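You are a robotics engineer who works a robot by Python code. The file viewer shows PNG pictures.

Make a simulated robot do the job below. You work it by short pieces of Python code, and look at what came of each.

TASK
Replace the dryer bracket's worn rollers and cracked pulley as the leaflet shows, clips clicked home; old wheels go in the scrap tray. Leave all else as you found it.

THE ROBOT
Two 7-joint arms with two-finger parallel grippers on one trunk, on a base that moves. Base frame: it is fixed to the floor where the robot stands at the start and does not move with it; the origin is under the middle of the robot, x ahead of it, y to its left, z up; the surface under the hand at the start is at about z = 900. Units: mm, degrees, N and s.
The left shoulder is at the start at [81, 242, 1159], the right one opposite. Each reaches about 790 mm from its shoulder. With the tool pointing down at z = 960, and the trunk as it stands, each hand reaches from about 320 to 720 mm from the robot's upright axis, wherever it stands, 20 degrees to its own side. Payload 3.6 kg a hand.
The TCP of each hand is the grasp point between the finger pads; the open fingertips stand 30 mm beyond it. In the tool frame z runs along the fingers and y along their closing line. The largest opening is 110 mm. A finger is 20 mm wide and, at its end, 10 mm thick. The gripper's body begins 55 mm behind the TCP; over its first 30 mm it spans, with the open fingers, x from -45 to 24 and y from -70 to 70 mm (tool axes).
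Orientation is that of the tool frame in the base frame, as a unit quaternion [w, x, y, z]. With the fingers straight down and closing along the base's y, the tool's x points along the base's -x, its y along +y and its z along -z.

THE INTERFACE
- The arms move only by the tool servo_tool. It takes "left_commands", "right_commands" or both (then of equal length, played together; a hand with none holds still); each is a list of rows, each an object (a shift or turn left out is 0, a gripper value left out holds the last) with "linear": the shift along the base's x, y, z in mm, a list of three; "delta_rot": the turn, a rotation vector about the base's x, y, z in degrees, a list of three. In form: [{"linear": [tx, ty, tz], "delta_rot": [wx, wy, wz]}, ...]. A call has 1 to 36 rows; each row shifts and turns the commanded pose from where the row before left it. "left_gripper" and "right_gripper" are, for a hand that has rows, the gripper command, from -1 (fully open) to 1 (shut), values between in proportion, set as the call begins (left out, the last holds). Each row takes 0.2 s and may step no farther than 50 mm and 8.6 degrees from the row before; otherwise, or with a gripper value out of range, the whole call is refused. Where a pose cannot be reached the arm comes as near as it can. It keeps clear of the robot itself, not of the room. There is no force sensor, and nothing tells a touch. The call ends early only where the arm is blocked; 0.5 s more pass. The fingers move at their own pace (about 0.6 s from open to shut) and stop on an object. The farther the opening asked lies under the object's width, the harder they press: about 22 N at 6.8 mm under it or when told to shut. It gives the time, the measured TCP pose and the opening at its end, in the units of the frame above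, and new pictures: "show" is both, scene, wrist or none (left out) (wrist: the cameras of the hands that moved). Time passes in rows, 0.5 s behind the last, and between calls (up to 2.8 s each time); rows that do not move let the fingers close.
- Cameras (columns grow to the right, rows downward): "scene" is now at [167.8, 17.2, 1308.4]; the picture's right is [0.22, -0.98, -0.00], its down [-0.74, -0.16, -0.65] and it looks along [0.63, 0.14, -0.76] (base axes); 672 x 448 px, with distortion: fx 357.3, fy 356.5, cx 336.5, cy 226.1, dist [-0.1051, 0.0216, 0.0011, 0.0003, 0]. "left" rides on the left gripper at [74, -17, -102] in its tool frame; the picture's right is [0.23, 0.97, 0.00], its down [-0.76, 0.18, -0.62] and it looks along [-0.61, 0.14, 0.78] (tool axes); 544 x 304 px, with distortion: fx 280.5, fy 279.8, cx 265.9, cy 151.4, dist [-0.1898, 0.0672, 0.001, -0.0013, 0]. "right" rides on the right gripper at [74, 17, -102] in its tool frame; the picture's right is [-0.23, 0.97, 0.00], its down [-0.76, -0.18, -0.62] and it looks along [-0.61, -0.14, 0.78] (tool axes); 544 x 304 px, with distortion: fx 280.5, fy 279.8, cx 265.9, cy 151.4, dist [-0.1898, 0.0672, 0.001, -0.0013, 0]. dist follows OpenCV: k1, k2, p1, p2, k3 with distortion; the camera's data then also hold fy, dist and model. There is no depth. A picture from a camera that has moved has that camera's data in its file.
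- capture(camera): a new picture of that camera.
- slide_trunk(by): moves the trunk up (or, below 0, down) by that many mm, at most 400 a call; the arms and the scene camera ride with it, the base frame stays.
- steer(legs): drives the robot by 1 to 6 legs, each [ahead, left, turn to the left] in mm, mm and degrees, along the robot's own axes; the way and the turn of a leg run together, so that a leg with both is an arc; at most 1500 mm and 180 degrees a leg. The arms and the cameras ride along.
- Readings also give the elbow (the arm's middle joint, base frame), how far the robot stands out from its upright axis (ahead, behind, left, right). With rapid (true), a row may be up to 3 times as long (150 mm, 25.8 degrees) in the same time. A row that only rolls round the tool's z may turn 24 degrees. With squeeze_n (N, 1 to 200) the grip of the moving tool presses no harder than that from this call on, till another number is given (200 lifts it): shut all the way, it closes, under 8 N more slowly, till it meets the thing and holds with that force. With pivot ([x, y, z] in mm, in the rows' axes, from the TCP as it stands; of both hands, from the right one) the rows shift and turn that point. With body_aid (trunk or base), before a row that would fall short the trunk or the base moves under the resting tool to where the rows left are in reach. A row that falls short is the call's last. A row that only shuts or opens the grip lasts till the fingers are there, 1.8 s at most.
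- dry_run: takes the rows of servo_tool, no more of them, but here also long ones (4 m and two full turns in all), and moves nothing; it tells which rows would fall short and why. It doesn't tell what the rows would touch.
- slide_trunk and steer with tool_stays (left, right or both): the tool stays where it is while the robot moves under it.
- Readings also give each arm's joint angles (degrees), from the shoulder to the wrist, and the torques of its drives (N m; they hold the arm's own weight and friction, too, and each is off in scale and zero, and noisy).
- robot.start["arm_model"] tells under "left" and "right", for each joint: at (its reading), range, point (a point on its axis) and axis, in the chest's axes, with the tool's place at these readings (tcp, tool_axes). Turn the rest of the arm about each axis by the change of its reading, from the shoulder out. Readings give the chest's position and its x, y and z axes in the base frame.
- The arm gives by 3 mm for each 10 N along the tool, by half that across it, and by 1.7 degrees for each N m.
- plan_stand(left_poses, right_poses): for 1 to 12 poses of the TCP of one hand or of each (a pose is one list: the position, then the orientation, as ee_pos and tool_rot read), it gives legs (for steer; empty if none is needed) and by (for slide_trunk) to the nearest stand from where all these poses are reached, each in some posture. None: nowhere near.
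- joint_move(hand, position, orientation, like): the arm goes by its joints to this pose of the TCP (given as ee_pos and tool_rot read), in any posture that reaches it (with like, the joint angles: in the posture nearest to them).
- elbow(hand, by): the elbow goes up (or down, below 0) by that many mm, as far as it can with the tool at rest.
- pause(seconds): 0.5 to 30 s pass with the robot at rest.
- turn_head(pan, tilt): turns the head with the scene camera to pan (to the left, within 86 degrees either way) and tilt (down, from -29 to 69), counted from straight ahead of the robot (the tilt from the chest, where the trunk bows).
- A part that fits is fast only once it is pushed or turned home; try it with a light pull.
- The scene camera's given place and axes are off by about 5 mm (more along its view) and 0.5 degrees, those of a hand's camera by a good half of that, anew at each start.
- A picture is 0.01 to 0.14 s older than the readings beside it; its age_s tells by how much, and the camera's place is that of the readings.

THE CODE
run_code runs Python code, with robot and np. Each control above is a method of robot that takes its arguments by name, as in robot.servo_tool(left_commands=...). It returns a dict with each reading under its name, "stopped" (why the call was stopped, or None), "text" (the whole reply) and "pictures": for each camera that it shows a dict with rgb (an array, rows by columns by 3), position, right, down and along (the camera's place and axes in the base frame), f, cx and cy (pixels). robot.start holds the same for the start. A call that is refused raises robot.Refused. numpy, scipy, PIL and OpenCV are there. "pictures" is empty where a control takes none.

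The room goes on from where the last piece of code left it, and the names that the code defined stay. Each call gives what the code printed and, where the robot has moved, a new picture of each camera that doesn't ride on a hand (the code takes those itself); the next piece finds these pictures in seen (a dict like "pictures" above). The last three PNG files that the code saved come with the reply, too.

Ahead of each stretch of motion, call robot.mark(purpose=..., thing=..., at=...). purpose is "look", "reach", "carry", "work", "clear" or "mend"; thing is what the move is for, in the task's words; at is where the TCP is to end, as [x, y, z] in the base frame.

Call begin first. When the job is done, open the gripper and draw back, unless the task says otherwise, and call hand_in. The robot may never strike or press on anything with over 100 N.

Request:
begin()

```text
The code runs in /workdir/runs/start0.
time_s: 0.0
left_ee_pos: [495.9, 201.2, 1104.5]
left_tool_rot: [0.0, -0.001, 1.0, 0.0]
left_gripper_width: 110.2
left_joint angles: [119.4, 41.3, -91.9, 98.0, 148.4, -122.4, 100.0]
left_joint torques: [13.42, -2.31, 6.58, -0.39, 0.16, -0.09, -0.23]
left_elbow: [321.1, 427.8, 1242.1]
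right_ee_pos: [399.6, -97.6, 1092.7]
right_tool_rot: [-0.001, 0.0, 1.0, 0.0]
right_gripper_width: 110.4
right_joint angles: [125.7, 31.5, -95.2, 115.3, -100.6, 107.3, -131.7]
right_joint torques: [12.19, -1.16, 6.42, -1.82, 0.26, 0.1, -0.12]
right_elbow: [336.9, -380.0, 1279.2]
trunk travel left (down, up): [-275.0, 488.0]
robot x, y, heading: [-1.6, -3.1, 0.1]
stands out: [551.0, 271.0, 492.0, 441.0]
chest position: [62.5, 0.5, 1159.4]
chest axes: [[0.9852, 0.0, -0.1714], [0.0, 1.0, 0.0], [0.1714, 0.0, 0.9852]]
head pan, tilt: [12.4, 49.6]
at 0 s; pictures: scene
```

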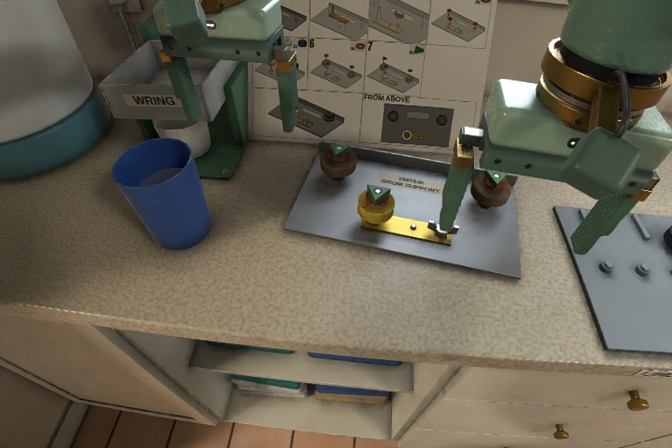

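```python
from PIL import Image
import cv2, os
print(robot.start.keys())
print(robot.start['arm_model'])
def save(p,name,scale=1,crop=None):
    im=p['rgb'] if isinstance(p,dict) else p
    if crop: im=im[crop[1]:crop[3],crop[0]:crop[2]]
    im=cv2.resize(np.ascontiguousarray(im),None,fx=scale,fy=scale,interpolation=cv2.INTER_CUBIC)
    Image.fromarray(im).save(name)
P={}
for c in ['scene','left','right']:
    r=robot.capture(camera=c)
    P[c]=r['pictures'][c]
    print({k:v for k,v in P[c].items() if k!='rgb'})
    save(P[c],c+'.png',2)
```

```text
dict_keys(['stopped', 'text', 'time_s', 'left_ee_pos', 'left_tool_rot', 'left_gripper_width', 'left_joint angles', 'left_joint torques', 'left_elbow', 'right_ee_pos', 'right_tool_rot', 'right_gripper_width', 'right_joint angles', 'right_joint torques', 'right_elbow', 'trunk travel left (down, up)', 'robot x, y, heading', 'stands out', 'chest position', 'chest axes', 'head pan, tilt', 'pictures', 'arm_model'])
{'left': {'at': [119.37, 41.31, -91.94, 97.96, 148.41, -122.38, 99.98], 'range': [[-66.0, 170.0], [-23.0, 147.0], [-147.0, 147.0], [2.0, 144.0], [-164.0, 164.0], [-164.0, 164.0], [-172.0, 172.0]], 'point': [[19.3, 173.6, 0.2], [19.3, 241.7, 0.2], [80.5, 303.5, 34.7], [240.7, 425.7, 123.8], [307.6, 364.8, 157.8], [404.5, 201.3, 204.9], [414.0, 201.3, 150.8]], 'axis': [[0.0, -1.0, 0.0], [-0.491, 0.0, 0.8712], [-0.6543, -0.6602, -0.3688], [0.4712, 0.0255, -0.8816], [-0.4951, 0.8349, -0.2405], [-0.9263, 0.1494, 0.3458], [-0.1722, 0.0004, 0.9851]], 'slides': [False, False, False, False, False, False, False], 'tcp': [437.3, 201.3, 17.8], 'tool_axes': [[-0.9851, -0.001, -0.1722], [-0.0009, 1.0, -0.0005], [0.1722, -0.0004, -0.9851]]}, 'right': {'at': [125.74, 31.48, -95.19, 115.32, -100.63, 107.29, -131.72], 'range': [[-66.0,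 170.0], [-23.0, 147.0], [-147.0, 147.0], [2.0, 144.0], [-164.0, 164.0], [-164.0, 164.0], [-172.0, 172.0]], 'point': [[19.3, -173.7, 0.2], [19.3, -241.8, 0.2], [84.1, -290.6, 46.8], [249.0, -379.9, 162.4], [285.5, -291.7, 178.0], [311.5, -97.6, 177.1], [320.9, -97.6, 122.9]], 'axis': [[0.0, -1.0, 0.0], [0.5846, 0.0, -0.8113], [0.692, -0.5221, 0.4986], [-0.5439, 0.077, 0.8356], [0.1332, 0.9911, -0.0047], [-0.5516, 0.576, -0.6033], [0.1709, 0.0, -0.9853]], 'slides': [False, False, False, False, False, False, False], 'tcp': [344.0, -97.7, -10.1], 'tool_axes': [[-0.9853, -0.0004, -0.1709], [-0.0004, 1.0, -0.0001], [0.1709, 0.0, -0.9853]]}}
{'position': array([ 167.8,   17.2, 1308.4]), 'right': array([ 2.154e-01, -9.765e-01, -1.000e-04]), 'down': array([-0.7439, -0.164 , -0.6479]), 'along': array([ 0.6326,  0.1396, -0.7618]), 'f': 357.3, 'cx': 336.5, 'cy': 226.1, 'fy': 356.5, 'dist': array([-0.1051,  0.0216,  0.0011,  0.0003,  0.    ]), 'model': 'radial', 'age_s': 0.104}
{'position': array([ 421.5,  185.1, 1206.1]), 'right': array([-0.2283,  0.9736,  0.002 ]), 'down': array([0.7617, 0.1773, 0.6232]), 'along': array([ 0.6063,  0.1438, -0.7821]), 'f': 280.5, 'cx': 265.9, 'cy': 151.4, 'fy': 279.8, 'dist': array([-0.1898,  0.0672,  0.001 , -0.0013,  0.    ]), 'model': 'radial', 'age_s': 0.128}
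{'position': array([ 325.3,  -82.6, 1193.2]), 'right': array([ 2.278e-01,  9.737e-01, -5.000e-04]), 'down': array([ 0.7627, -0.178 ,  0.6218]), 'along': array([ 0.6054, -0.142 , -0.7832]), 'f': 280.5, 'cx': 265.9, 'cy': 151.4, 'fy': 279.8, 'dist': array([-0.1898,  0.0672,  0.001 , -0.0013,  0.    ]), 'model': 'radial', 'age_s': 0.105}
at 0 s; pictures: scene.png, left.png, right.png
```

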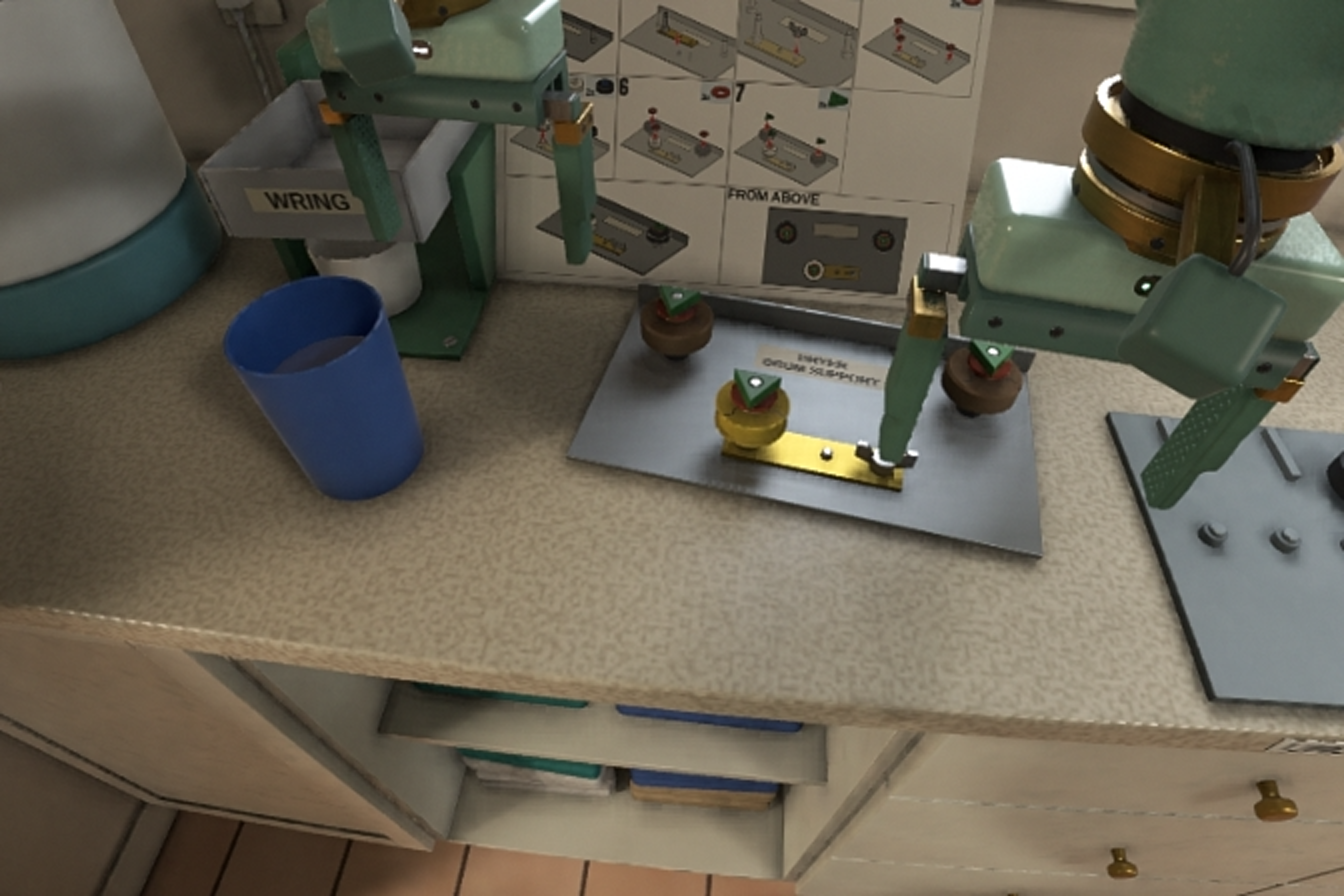

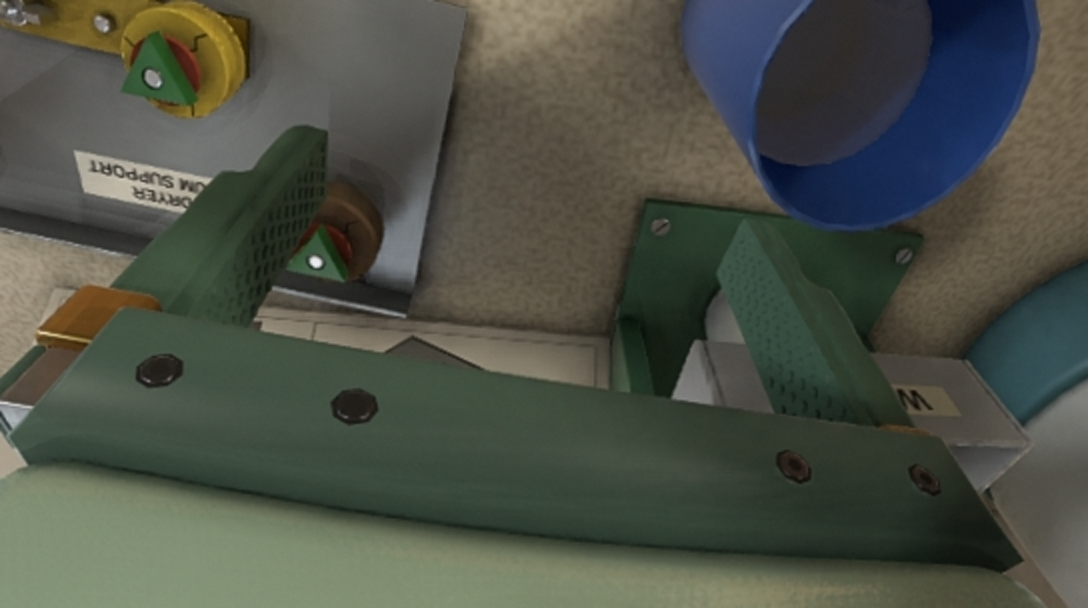

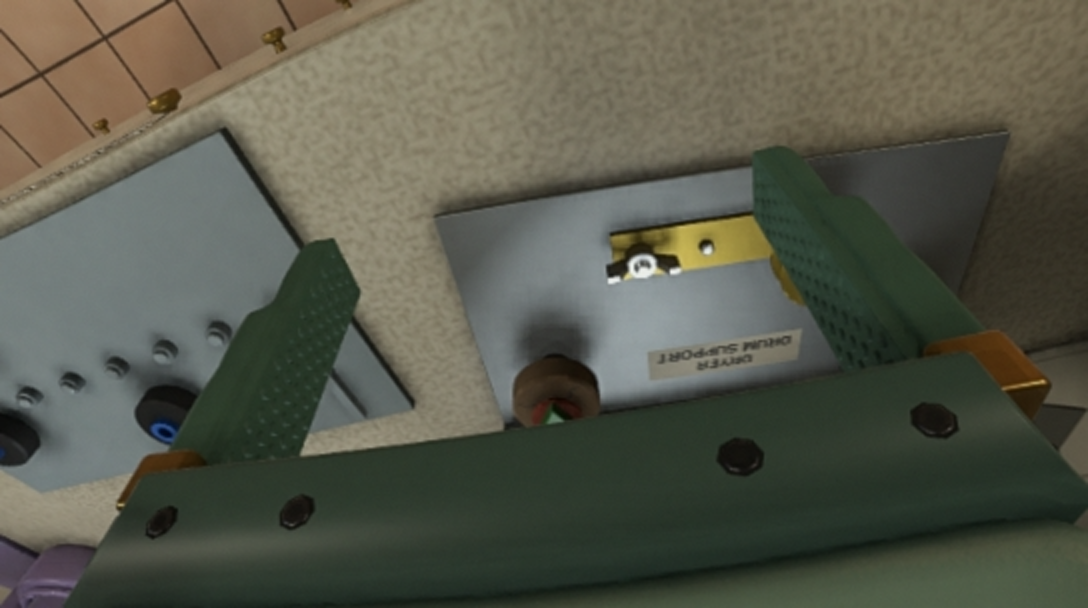

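```python
robot.mark(purpose="look",thing="leaflet",at=[400,-98,1093])
r=robot.turn_head(pan=5,tilt=25)
A=r['pictures']['scene']; print(r['text'])
save(A,'a.png',2)
save(A,'a2.png',4,(180,60,500,330))
```

```text
time_s: 1.3
left_ee_pos: [496.3, 201.2, 1104.5]
left_tool_rot: [0.0, -0.001, 1.0, 0.0]
left_gripper_width: 110.2
left_joint angles: [119.4, 41.3, -92.0, 97.8, 148.4, -122.4, 99.9]
left_joint torques: [12.89, -2.29, 6.73, -0.05, 0.05, -0.05, -0.19]
left_elbow: [323.6, 423.8, 1242.3]
right_ee_pos: [399.6, -97.7, 1093.0]
right_tool_rot: [-0.001, 0.0, 1.0, 0.0]
right_gripper_width: 110.4
right_joint angles: [125.8, 31.5, -95.2, 115.3, -100.6, 107.3, -131.8]
right_joint torques: [11.94, -1.08, 6.47, -1.88, 0.28, 0.1, -0.12]
right_elbow: [336.9, -380.0, 1279.2]
trunk travel left (down, up): [-275.0, 488.0]
robot x, y, heading: [-1.6, -3.1, 0.1]
stands out: [552.0, 271.0, 491.0, 441.0]
chest position: [62.5, 0.4, 1159.4]
chest axes: [[0.9852, 0.0, -0.1714], [0.0, 1.0, 0.0], [0.1714, 0.0, 0.9852]]
head pan, tilt: [5.0, 25.0]
at 1 s; pictures: scene, a.png, a2.png
```

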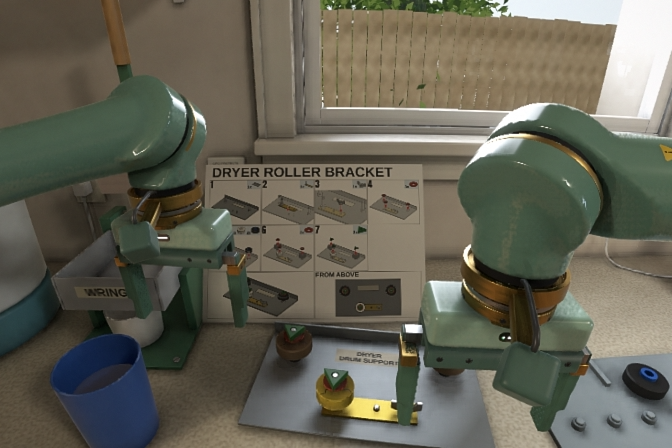

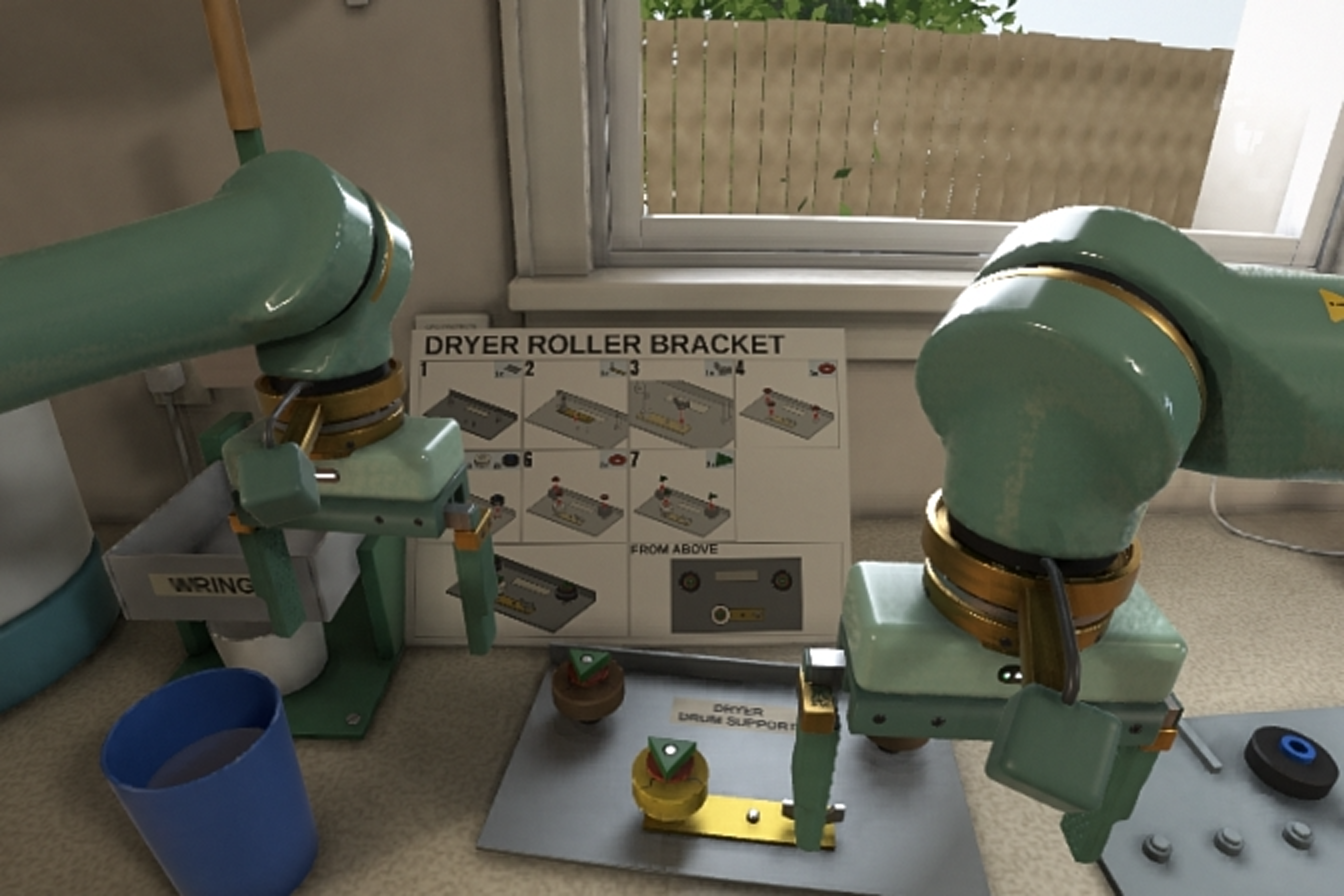

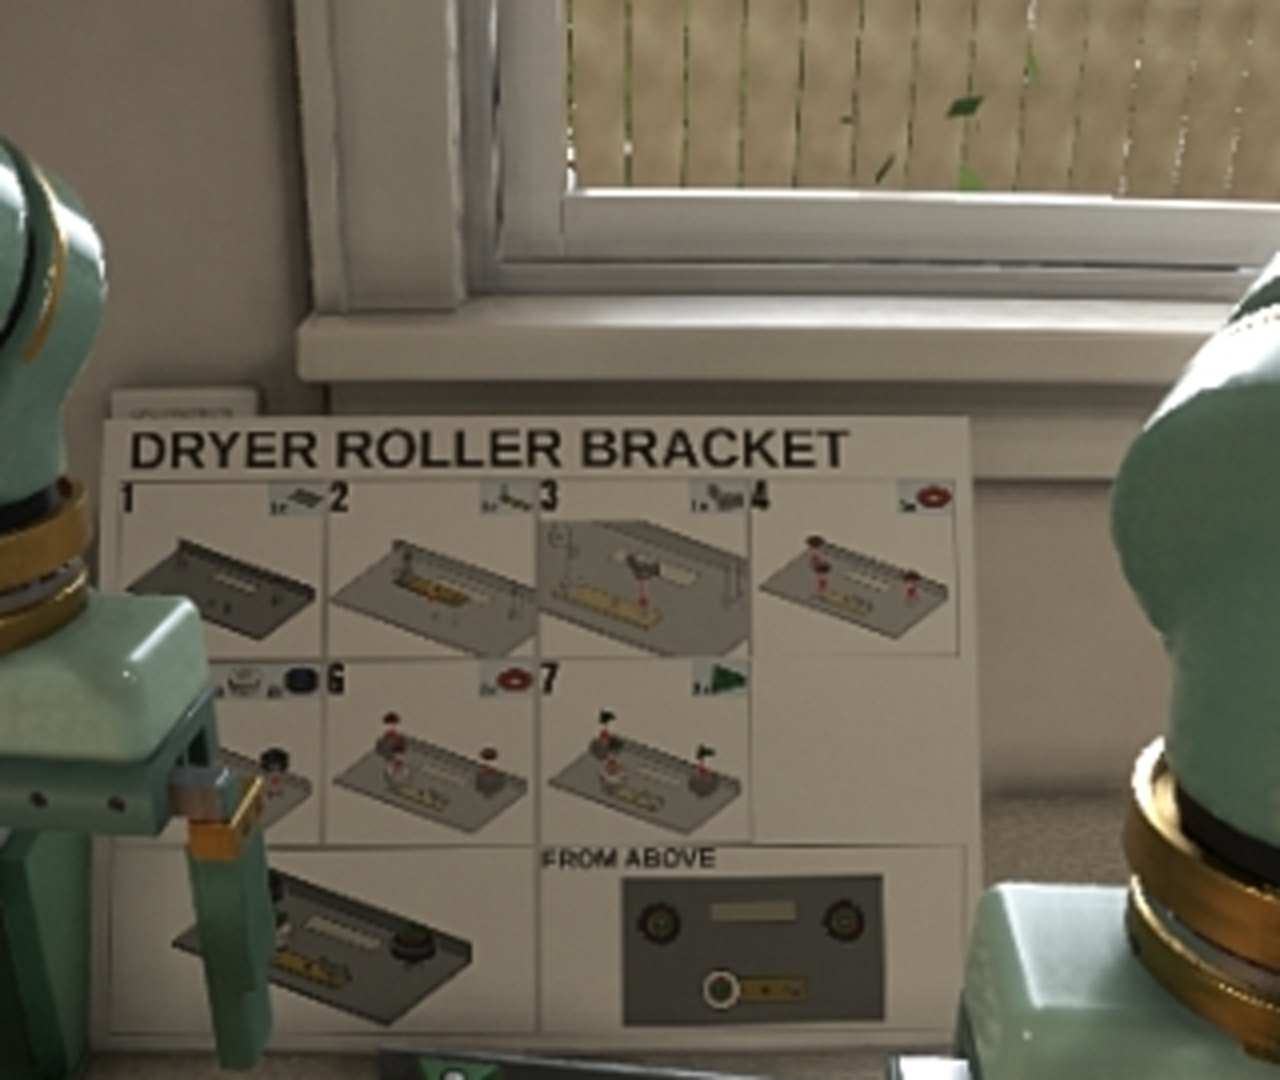

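```python
robot.mark(purpose="look",thing="new wheels and scrap tray",at=[400,-98,1093])
r=robot.turn_head(pan=-48,tilt=40)
B=r['pictures']['scene']; 
save(B,'a.png',2)
print({k:v for k,v in B.items() if k!='rgb'})
```

```text
{'position': array([ 148.7,  -65.2, 1322.5]), 'right': array([-7.435e-01, -6.688e-01,  5.000e-04]), 'down': array([-0.4303,  0.4778, -0.7658]), 'along': array([ 0.512 , -0.5696, -0.643 ]), 'f': 357.3, 'cx': 336.5, 'cy': 226.1, 'fy': 356.5, 'dist': array([-0.1051,  0.0216,  0.0011,  0.0003,  0.    ]), 'model': 'radial', 'age_s': 0.128}
at 3 s; pictures: scene, a.png
```

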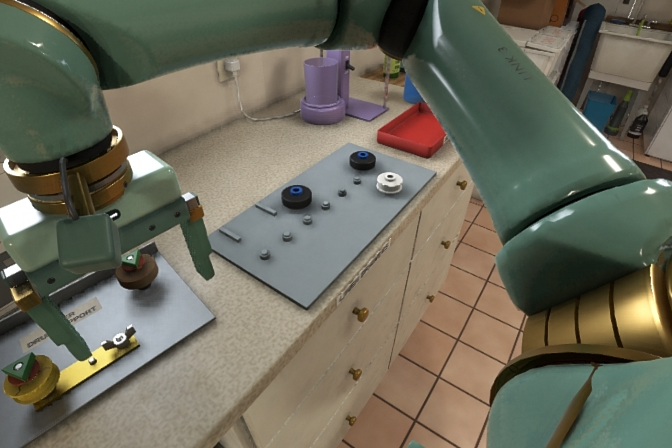

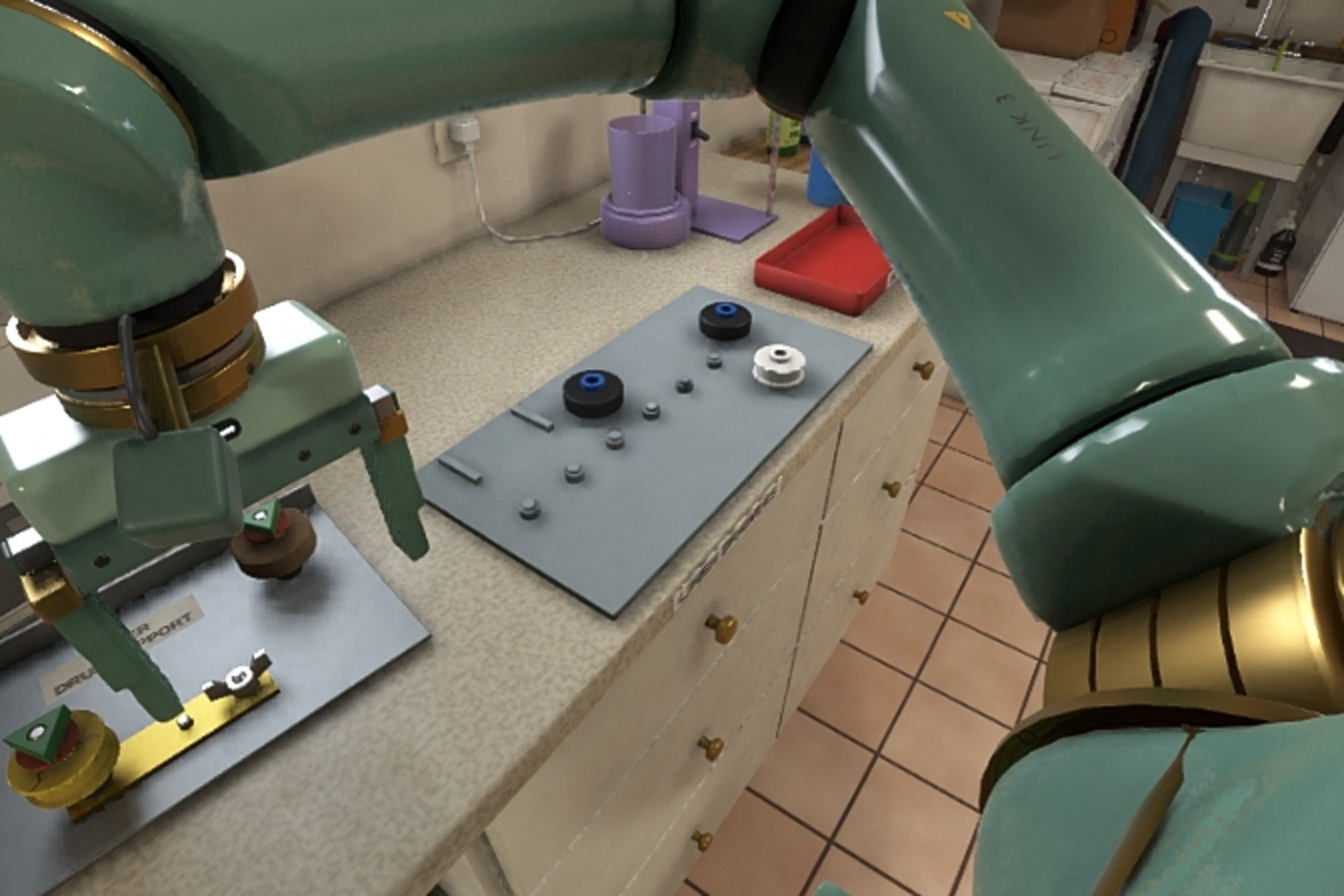

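```python
from scipy.spatial.transform import Rotation as Rot
def Kof(p): return np.array([[p['f'],0,p['cx']],[0,p['fy'],p['cy']],[0,0,1.]])
def Rof(p): return np.array([p['right'],p['down'],p['along']]).T
def ray(p,u,v):
    x=cv2.undistortPointsIter(np.array([[[u,v]]],float),Kof(p),np.array(p['dist'],float),None,None,(cv2.TERM_CRITERIA_COUNT|cv2.TERM_CRITERIA_EPS,50,1e-9))[0,0]
    d=Rof(p)@np.array([x[0],x[1],1.]); return np.array(p['position'],float),d/np.linalg.norm(d)
def hit(p,u,v,z):
    o,d=ray(p,u,v); return o+d*(z-o[2])/d[2]
def proj(p,X):
    X=np.atleast_2d(np.array(X,float)); c=(X-p['position'])@Rof(p)
    return cv2.projectPoints(c,np.zeros(3),np.zeros(3),Kof(p),np.array(p['dist'],float))[0][:,0,:]
def tri(obs):
    Aa=np.zeros((3,3));b=np.zeros(3);L=[]
    for p,u,v in obs:
        o,d=ray(p,u,v);M=np.eye(3)-np.outer(d,d);Aa+=M;b+=M@o;L.append((o,M))
    X=np.linalg.solve(Aa,b); return X,[round(float(np.linalg.norm(M@(X-o))),1) for o,M in L]
np.set_printoptions(precision=1,suppress=True)
S=P['scene'];L=P['left'];R=P['right']
print('pulley top',tri([(S,755/2,381/2),(A,670/2,749/2),(B,38/2,733/2),(L,153/2,77/2)]))
print('left top',tri([(S,678/2,296/2),(A,588/2,659/2),(L,316/2,262/2)]))
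print('right top',tri([(S,992/2,351/2),(B,262/2,518/2)]))
print('pivot',tri([(S,826/2,453/2),(A,753/2,815/2),(B,184/2,720/2),(L,102/2,23/2),(R,707/2,247/2)]))
print('plate corner FR',tri([(S,1041/2,553/2),(B,430/2,635/2),(R,436/2,215/2)]))
print('plate corner FL',tri([(S,569/2,456/2),(A,478/2,848/2),(L,466/2,10/2),(R,1008/2,132/2)]))
print('mat corner',tri([(S,1213/2,697/2),(B,612/2,612/2),(R,222/2,130/2)]))
print('peg1',tri([(S,1213/2,530/2),(A,1157/2,843/2),(B,529/2,505/2),(R,218/2,335/2)]))
for n,(u,v,z) in dict(p1=(529,505,915),p2=(574,469,915),p3=(615,436,915),p4=(651,406,915),p5=(684,382,915),p6=(714,357,915),r1=(593,379,930),r2=(726,308,930),pu=(779,352,930),t1=(755,265,925),t2=(860,297,925),t3=(843,205,925),m=(698,287,903),m2=(873,346,903)).items():
    print(n,hit(B,u/2,v/2,z))
save(B,'a.png',6,(230,130,450,280))
save(S,'b.png',6,(300,130,530,260))
save(B,'c.png',6,(0,230,200,420))
```

```text
pulley top (array([517. ,  38.8, 976.9]), [1.1, 1.1, 3.9, 2.5])
left top (array([606.3, 111.2, 967.8]), [1.2, 0.9, 1.1])
right top (array([ 594.6, -126.3,  971.1]), [1.7, 1.7])
pivot (array([516.6, -19.4, 919.8]), [2.4, 2.8, 4.8, 2.4, 3.7])
plate corner FR (array([ 466.5, -170.2,  912.2]), [2.5, 2.3, 2.1])
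plate corner FL (array([479.9, 164.9, 908.6]), [0.8, 2.0, 2.3, 3.9])
mat corner (array([ 385.6, -268.9,  911.2]), [5.3, 4.0, 2.0])
peg1 (array([ 438.3, -238.8, 1007.7]), [14.2, 9.0, 8.1, 19.2])
p1 [ 515.8 -297.3  915. ]
p2 [ 521.6 -352.1  915. ]
p3 [ 527.9 -407.9  915. ]
p4 [ 535.2 -463.5  915. ]
p5 [ 538.6 -515.4  915. ]
p6 [ 545.9 -571.9  915. ]
r1 [ 593.8 -443.5  930. ]
r2 [ 587.  -642.5  930. ]
pu [ 487.8 -605.9  930. ]
t1 [ 636.6 -764.2  925. ]
t2 [ 492.5 -779.9  925. ]
t3 [  665.8 -1027.7   925. ]
m [ 678.2 -701.7  903. ]
m2 [ 440.2 -725.9  903. ]
at 3 s; pictures: a.png, b.png, c.png
```

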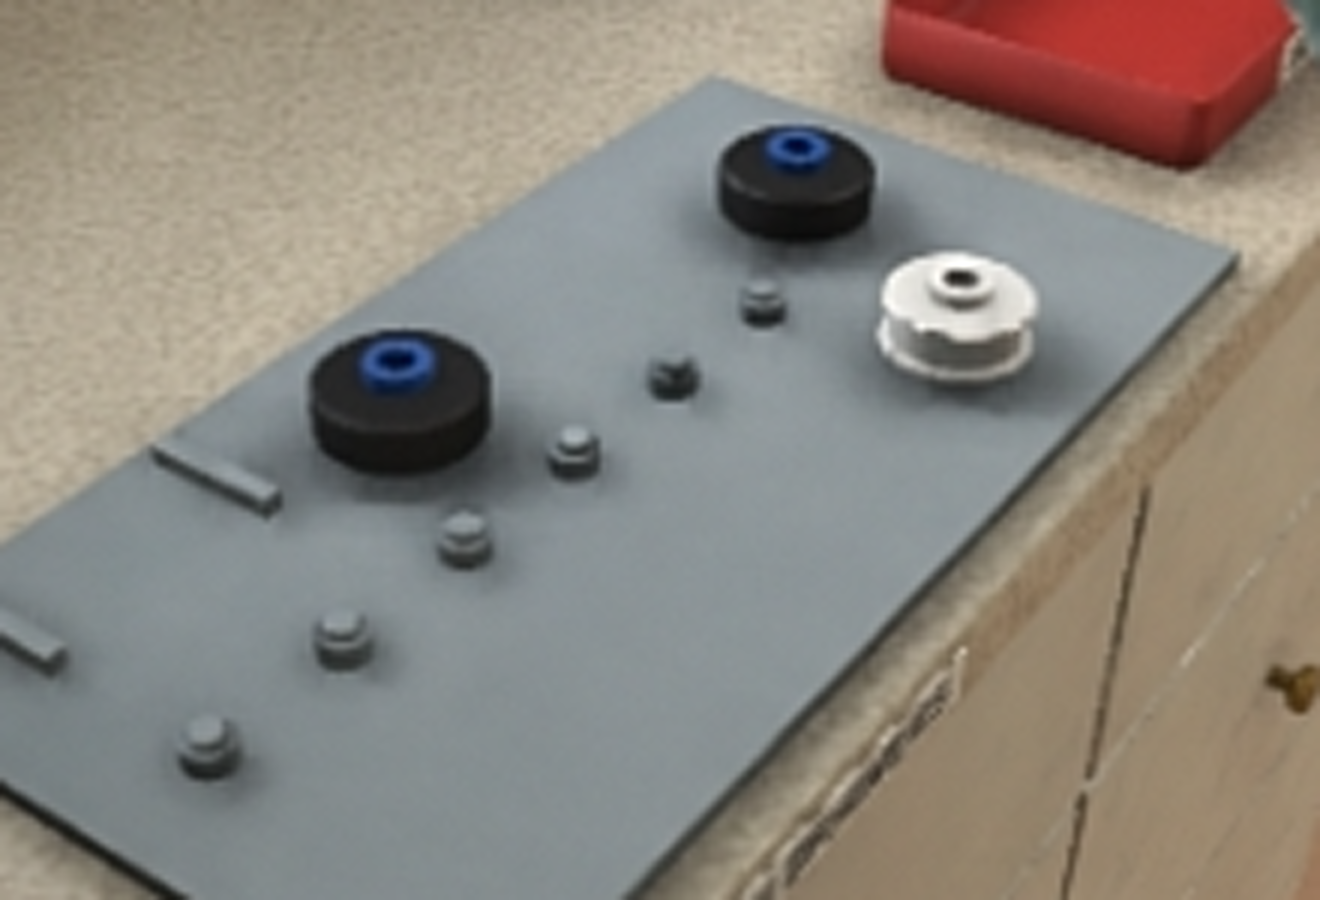

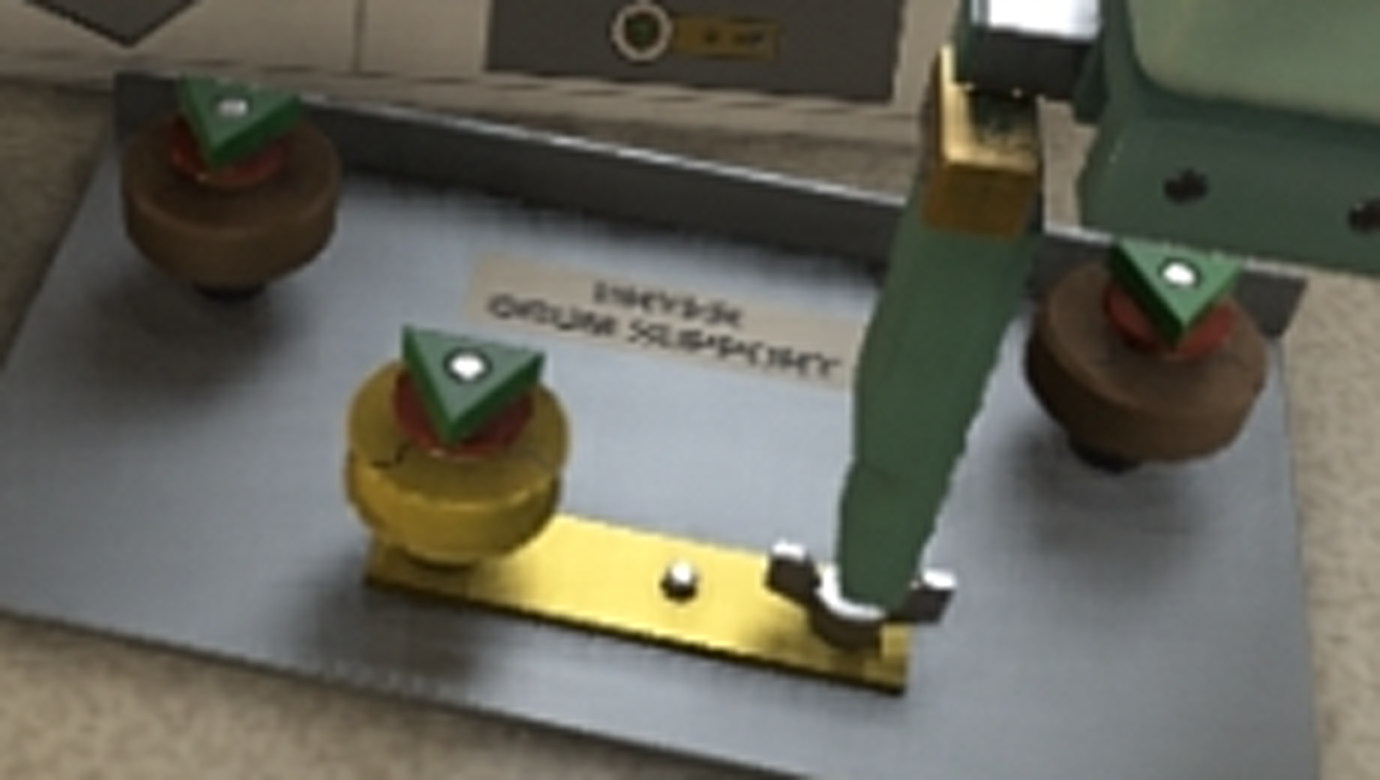

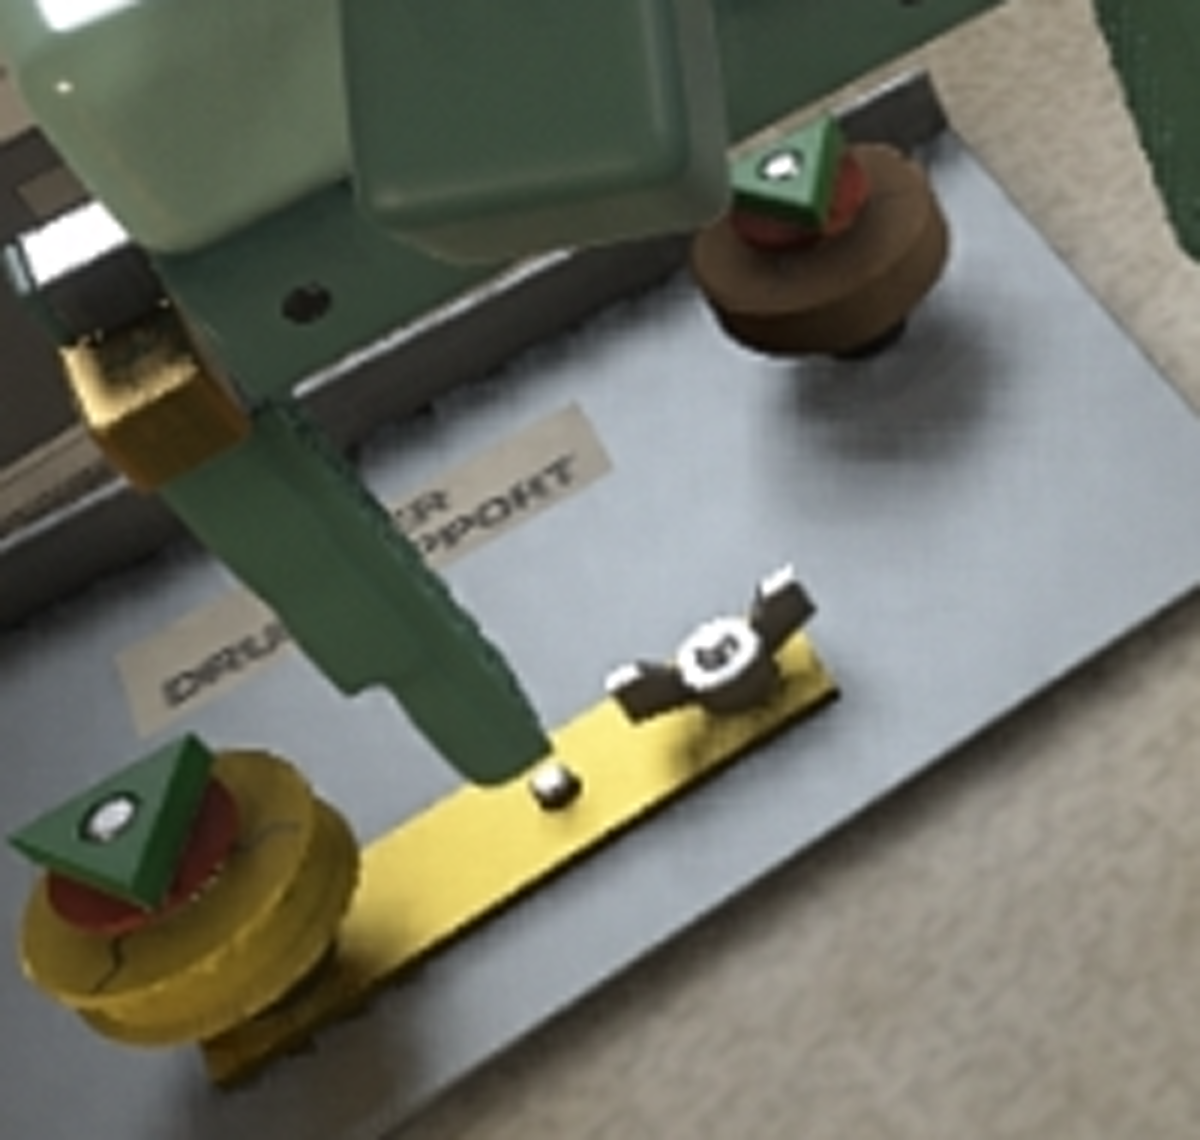

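```python
for uv in [(5,302),(200,330),(460,358),(670,368)]: print('edge',hit(S,*uv,905))
for uv in [(500/2,790/2),(620/2,660/2),(850/2,400/2),(920/2,318/2)]: print('edgeB',hit(B,*uv,905))
R0=np.diag([-1.,1,-1])
def Ryaw(a): return Rot.from_euler('z',a,degrees=True).as_matrix()@R0
def q_of(Rm):
    q=Rot.from_matrix(Rm).as_quat(); return [q[3],q[0],q[1],q[2]]
def R_of(q): return Rot.from_quat([q[1],q[2],q[3],q[0]]).as_matrix()
def pose(x,y,z,a=0): return [x,y,z]+[float(v) for v in q_of(Ryaw(a))]
ps=[pose(606,111,990,30),pose(517,39,1000,30),pose(595,-126,990,30),pose(516,-297,945),pose(546,-572,945),pose(587,-642,945,-30),pose(488,-606,945,-30),pose(550,-830,960,-30)]
for sub in [ps,ps[:-1],ps[1:],ps[2:]]:
    r=robot.plan_stand(right_poses=sub); print(r['text'])
```

```text
edge [274. 502. 905.]
edge [305.7 217.  905. ]
edge [338.6 -90.5 905. ]
edge [ 371.5 -345.5  905. ]
edgeB [ 349. -135.  905.]
edgeB [ 360.9 -247.5  905. ]
edgeB [ 403.8 -614.7  905. ]
edgeB [ 429.1 -819.3  905. ]
legs: None
by: None
legs: [[75.0, -75.0, 0.0], [0.0, 0.0, 30.0]]
by: 0.0
legs: [[75.0, -225.0, 0.0], [0.0, 0.0, 30.0]]
by: 0.0
legs: [[75.0, -225.0, 0.0], [0.0, 0.0, 15.0]]
by: -100.0
at 3 s; pictures: scene
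```

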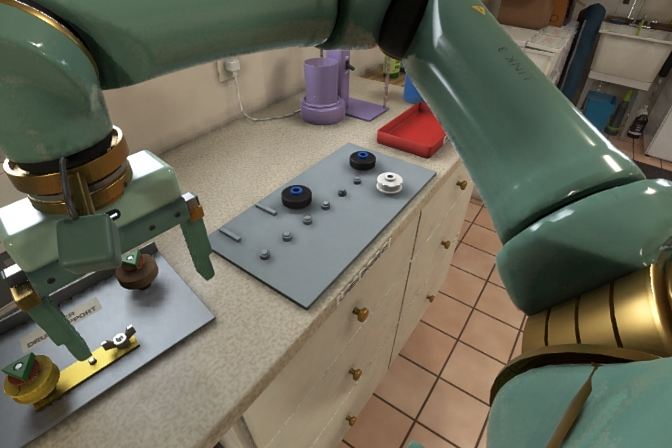

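```python
robot.mark(purpose="look",thing="room for the base",at=[400,-98,1093])
r=robot.turn_head(pan=-20,tilt=69)
C=r['pictures']['scene']; 
save(C,'a.png',2)
print({k:v for k,v in C.items() if k!='rgb'})
```

```text
{'position': array([ 143.8,  -19.7, 1285.4]), 'right': array([-0.3, -0.9,  0. ]), 'down': array([-0.9,  0.3, -0.4]), 'along': array([ 0.3, -0.1, -0.9]), 'f': 357.3, 'cx': 336.5, 'cy': 226.1, 'fy': 356.5, 'dist': array([-0.1,  0. ,  0. ,  0. ,  0. ]), 'model': 'radial', 'age_s': 0.131}
at 4 s; pictures: scene, a.png
```

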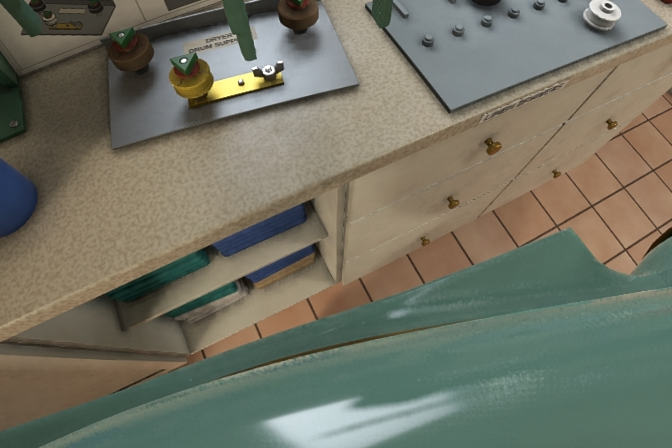

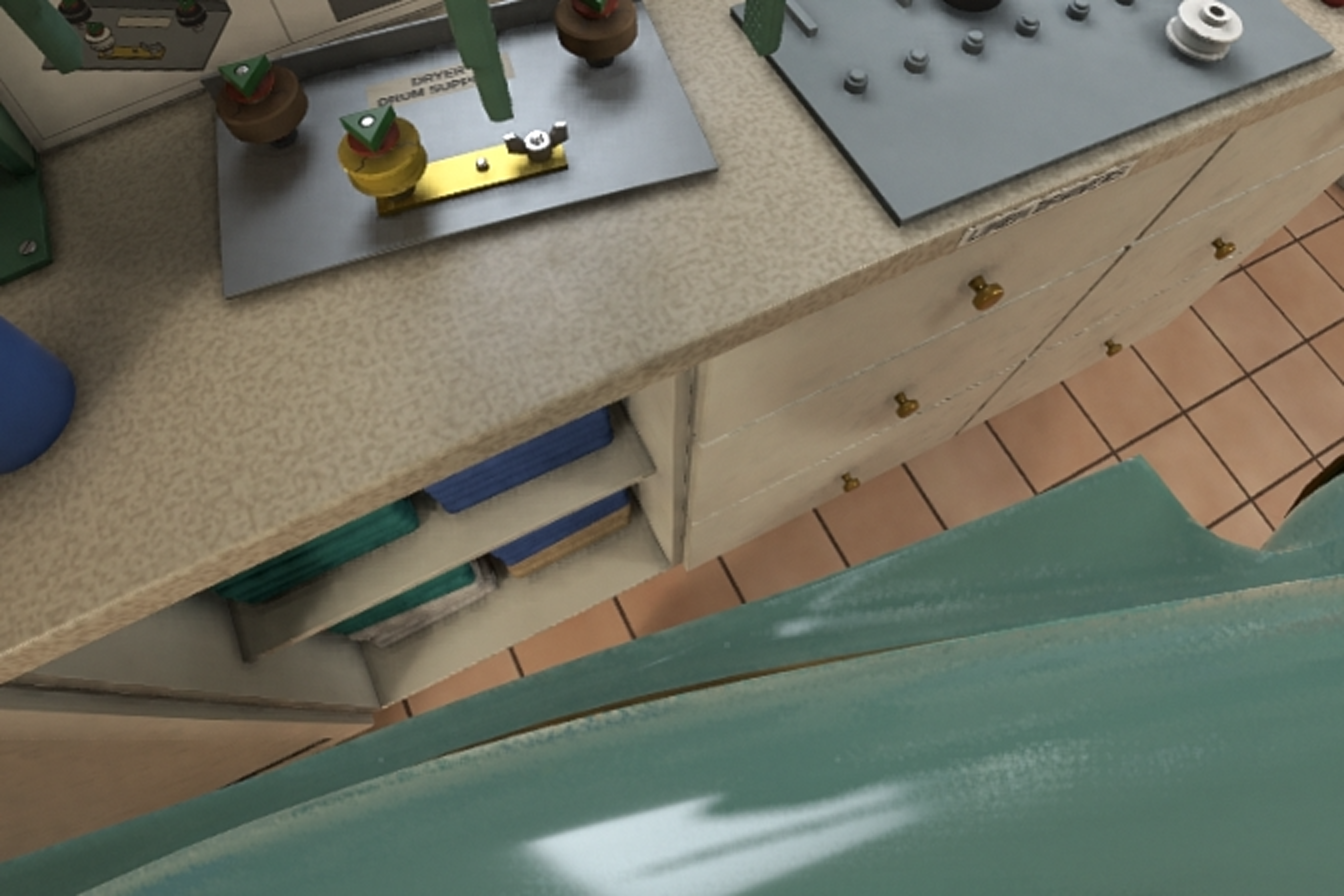

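```python
np.set_printoptions(precision=2,suppress=True)
for uv in [(1140,458),(760,600),(400,705)]: print('chest edge',hit(C,uv[0]/2,uv[1]/2,0),hit(C,uv[0]/2,uv[1]/2,300))
print('knob1',tri([(C,988/2,296/2),(B,725/2,630/2),(S,1278/2,808/2)]))
print('knob3',tri([(C,851/2,483/2),(B,704/2,841/2)]))
AM=robot.start['arm_model']
def fk(q,side='right'):
    m=AM[side]; T=np.eye(4)
    for i in range(7):
        a=np.array(m['axis'][i]);a=a/np.linalg.norm(a);p=np.array(m['point'][i])
        Rm=Rot.from_rotvec(a*np.radians(q[i]-m['at'][i])).as_matrix()
        Ti=np.eye(4);Ti[:3,:3]=Rm;Ti[:3,3]=p-Rm@p;T=T@Ti
        if i==2: el=(T@np.r_[m['point'][3],1])[:3]
    return (T@np.r_[m['tcp'],1])[:3],T[:3,:3]@np.array(m['tool_axes']).T,el
from scipy.optimize import least_squares
def ik(pos,Rm,base,q0,side='right',dz=0):
    Rb=Rot.from_euler('z',base[2],degrees=True).as_matrix()
    Rc=Rb@np.array(robot.start['chest axes']).T; pc=Rb@np.array([64,3.5,1159.4+dz])+[base[0],base[1],0]
    p=Rc.T@(np.array(pos)-pc);Rr=Rc.T@Rm
    rg=np.array(AM[side]['range'])
    def f(q):
        a,b,e=fk(q,side); return np.r_[a-p,200*Rot.from_matrix(b@Rr.T).as_rotvec(),0.005*(q-q0)]
    s=least_squares(f,np.clip(q0,rg[:,0]+2.1,rg[:,1]-2.1),bounds=(rg[:,0]+2,rg[:,1]-2))
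    return s.x,np.linalg.norm(s.fun[:6]),Rc@fk(s.x,side)[2]+pc
q0=np.array(AM['right']['at'])
T=[('Ls',(606,111,1000),30),('Pu',(517,39,1010),30),('Rs',(595,-126,1000),30),('p1',(516,-297,945),30),('p6',(546,-572,945),0),('r2',(587,-642,945),0),('pu',(488,-606,945),0),('tray',(540,-820,960),-20)]
for base in [(40,-200,35),(40,-230,45),(60,-190,30)]:
    print(base);q=q0.copy()
    for n,p,a in T:
        q,e,el=ik(p,Ryaw(a),base,q); print(n,q.round(),round(e,1),el.round())
```

```text
chest edge [  279.75 -1071.13     0.  ] [ 248.02 -825.74  300.  ]
chest edge [ 292.43 -240.9     0.  ] [ 257.74 -189.27  300.  ]
chest edge [333.82 415.97   0.  ] [289.47 314.29 300.  ]
knob1 (array([ 366.02, -379.45,  794.45]), [1.3, 3.4, 2.2])
knob3 (array([ 374.6 , -384.52,  287.93]), [2.6, 2.6])
(40, -200, 35)
Ls [ 113.    0. -119.   41.  -90.   99. -170.] 1.6 [ 483. -152. 1213.]
Pu [ 122.   19. -114.   87.  -95.   91. -140.] 0.0 [ 522. -244. 1259.]
Rs [ 129.   47. -123.  104. -100.   90. -153.] 0.0 [ 537. -402. 1254.]
p1 [ 130.   88. -125.  137. -125.  103. -158.] 0.0 [ 456. -579. 1160.]
p6 [  44.  130.  -73.  118.  -90.   58. -170.] 15.0 [ 315. -613. 1307.]
r2 [  40.  127.  -74.  107.  -90.   53. -170.] 44.9 [ 336. -609. 1303.]
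pu [  45.  139.  -84.  124.  -90.   48. -170.] 23.6 [ 277. -604. 1334.]
tray [  55.  129.  -93.   88.  -90.   54. -170.] 79.1 [ 292. -632. 1279.]
(40, -230, 45)
Ls [ 110.   16. -107.   52. -105.  103. -163.] 0.0 [ 523. -166. 1205.]
Pu [ 115.   32. -103.   93. -109.  102. -138.] 0.0 [ 559. -247. 1221.]
Rs [ 120.   63. -109.  110. -114.  104. -152.] 0.0 [ 568. -414. 1205.]
p1 [ 113.  101. -107.  142. -130.  109. -159.] 0.0 [ 465. -582. 1140.]
p6 [  53.  139.  -88.  121.  -90.   55. -170.] 15.9 [ 322. -604. 1316.]
r2 [  50.  135.  -90.  110.  -90.   51. -170.] 45.1 [ 345. -601. 1311.]
pu [  44.  145.  -96.  126.  -86.   40. -170.] 27.5 [ 313. -580. 1352.]
tray [  62.  139. -105.   90.  -90.   51. -170.] 80.8 [ 303. -623. 1285.]
(60, -190, 30)
Ls [ 113.   -6. -117.   39.  -90.   99. -170.] 1.5 [ 484. -152. 1211.]
Pu [ 121.   13. -111.   87.  -94.   90. -140.] 0.0 [ 525. -244. 1259.]
Rs [ 127.   41. -120.  104.  -99.   89. -151.] 0.0 [ 544. -403. 1258.]
p1 [ 131.   80. -128.  138. -122.   97. -153.] 0.0 [ 469. -579. 1182.]
p6 [  40.  128.  -67.  119.  -90.   59. -170.] 11.6 [ 318. -621. 1308.]
r2 [  34.  125.  -67.  108.  -90.   53. -170.] 41.6 [ 339. -616. 1304.]
pu [  41.  137.  -78.  126.  -90.   49. -170.] 20.6 [ 279. -610. 1335.]
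tray [  50.  127.  -88.   90.  -90.   54. -170.] 76.0 [ 294. -639. 1282.]
at 4 s; pictures: none, as the robot has not moved
```

```python
T=[('Ls',(606,111,1040),-30),('Ls',(606,111,975),-30),('Pu',(517,39,1010),-30),('Rs',(595,-126,1000),-30),('p1',(516,-297,1030),-30),('p1',(516,-297,945),-30),('p3',(528,-408,945),-60),('p6',(546,-572,945),-90),('r2',(587,-642,945),-90),('pu',(488,-606,945),-90),('tray',(540,-820,960),-110),('tray',(600,-815,1000),-110)]
for base in [(70,-170,30),(65,-190,35),(60,-210,40)]:
    print(base);q=q0.copy()
    for n,p,a in T:
        q,e,el=ik(p,Ryaw(a),base,q); print(n,q.round(),round(e,1),el.round())
print(robot.plan_stand(right_poses=[pose(*p,a) for n,p,a in T[:-1]])['text'])
for uv in [(755,265),(860,297),(843,205),(757,286),(857,316)]: print([hit(B,uv[0]/2,uv[1]/2,z).round() for z in (905,930)])
print('cup',tri([(S,305/2,325/2),(A,190/2,730/2)]))
```

```text
(70, -170, 30)
Ls [ 113.    1. -103.   50. -107.  109. -108.] 0.0 [ 515. -164. 1223.]
Ls [ 107.    2. -103.   53. -109.  102. -103.] 0.0 [ 523. -165. 1187.]
Pu [ 112.   19.  -97.   93. -111.  104.  -79.] 0.0 [ 556. -247. 1215.]
Rs [ 115.   49. -103.  109. -113.  103.  -93.] 0.0 [ 560. -413. 1209.]
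p1 [ 123.   86.  -99.  139. -119.  121. -107.] 0.0 [ 459. -577. 1173.]
p1 [ 112.   87. -108.  140. -126.  104.  -99.] 0.0 [ 457. -579. 1158.]
p3 [ 110.  109. -103.  136. -130.  110.  -98.] 0.0 [ 348. -635. 1136.]
p6 [ 107.  125.  -97.  115. -130.  111. -105.] 0.0 [ 267. -647. 1133.]
r2 [ 106.  119.  -96.   95. -128.  109. -118.] 0.0 [ 298. -646. 1139.]
pu [ 105.  137.  -95.  119. -130.  110. -113.] 0.0 [ 201. -642. 1135.]
tray [ 102.  116.  -91.   55. -126.  109. -137.] 0.0 [ 310. -644. 1151.]
tray [  94.  102.  -77.   36. -134.  117. -145.] 0.0 [ 385. -622. 1167.]
(65, -190, 35)
Ls [ 113.    6. -103.   52. -107.  109. -106.] 0.0 [ 523. -166. 1223.]
Ls [ 107.    7. -103.   54. -109.  102. -101.] 0.0 [ 531. -168. 1187.]
Pu [ 112.   23.  -98.   94. -112.  104.  -78.] 0.0 [ 564. -246. 1214.]
Rs [ 116.   54. -104.  111. -114.  104.  -92.] 0.0 [ 569. -414. 1206.]
p1 [ 122.   90.  -97.  141. -121.  124. -107.] 0.0 [ 471. -577. 1164.]
p1 [ 102.   91.  -98.  142. -127.  105.  -97.] 0.7 [ 467. -581. 1153.]
p3 [ 102.  115.  -97.  138. -128.  106.  -95.] 0.0 [ 354. -639. 1149.]
p6 [ 101.  131.  -94.  117. -126.  105. -102.] 0.0 [ 268. -651. 1151.]
r2 [  99.  125.  -94.   97. -123.  104. -115.] 0.0 [ 298. -650. 1155.]
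pu [ 100.  143.  -94.  121. -125.  104. -110.] 0.0 [ 202. -643. 1155.]
tray [  97.  123.  -92.   58. -120.  105. -134.] 0.0 [ 307. -649. 1163.]
tray [  87.  111.  -81.   42. -122.  112. -140.] 0.0 [ 377. -631. 1179.]
(60, -210, 40)
Ls [ 114.   11. -103.   53. -108.  109. -105.] 0.0 [ 531. -168. 1223.]
Ls [ 107.   12. -103.   56. -110.  102.  -99.] 0.0 [ 538. -170. 1187.]
Pu [ 112.   27.  -99.   95. -112.  104.  -77.] 0.0 [ 570. -245. 1213.]
Rs [ 116.   58. -104.  112. -115.  105.  -91.] 0.0 [ 577. -415. 1202.]
p1 [ 117.   95.  -90.  142. -122.  127. -106.] 0.2 [ 481. -577. 1157.]
p1 [  35.  100.  -36.  142. -118.   92.  -91.] 5.5 [ 479. -574. 1202.]
p3 [  52.  125.  -66.  140. -106.   70.  -79.] 0.0 [ 378. -609. 1280.]
p6 [ 61. 137. -86. 119. -93.  67. -90.] 0.0 [ 305. -623. 1287.]
r2 [  63.  131.  -88.   99.  -88.   71. -107.] 0.0 [ 330. -627. 1267.]
pu [  34.  145.  -93.  122.  -57.   35. -108.] 0.0 [ 331. -558. 1374.]
tray [  52.  125. -109.   60.  -50.   72. -136.] 0.0 [ 367. -618. 1266.]
tray [  43.  118.  -98.   45.  -52.   86. -140.] 0.0 [ 411. -605. 1253.]
legs: [[75.0, -150.0, 0.0], [0.0, 0.0, 30.0]]
by: 0.0
[array([ 661., -799.,  905.]), array([ 630., -755.,  930.])]
[array([ 510., -816.,  905.]), array([ 488., -771.,  930.])]
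[array([  692., -1076.,   905.]), array([  659., -1016.,   930.])]
[array([ 622., -751.,  905.]), array([ 594., -710.,  930.])]
[array([ 488., -771.,  905.]), array([ 467., -728.,  930.])]
cup (array([ 430.12,  295.11, 1051.47]), [1.6, 1.6])
at 4 s; pictures: scene
```

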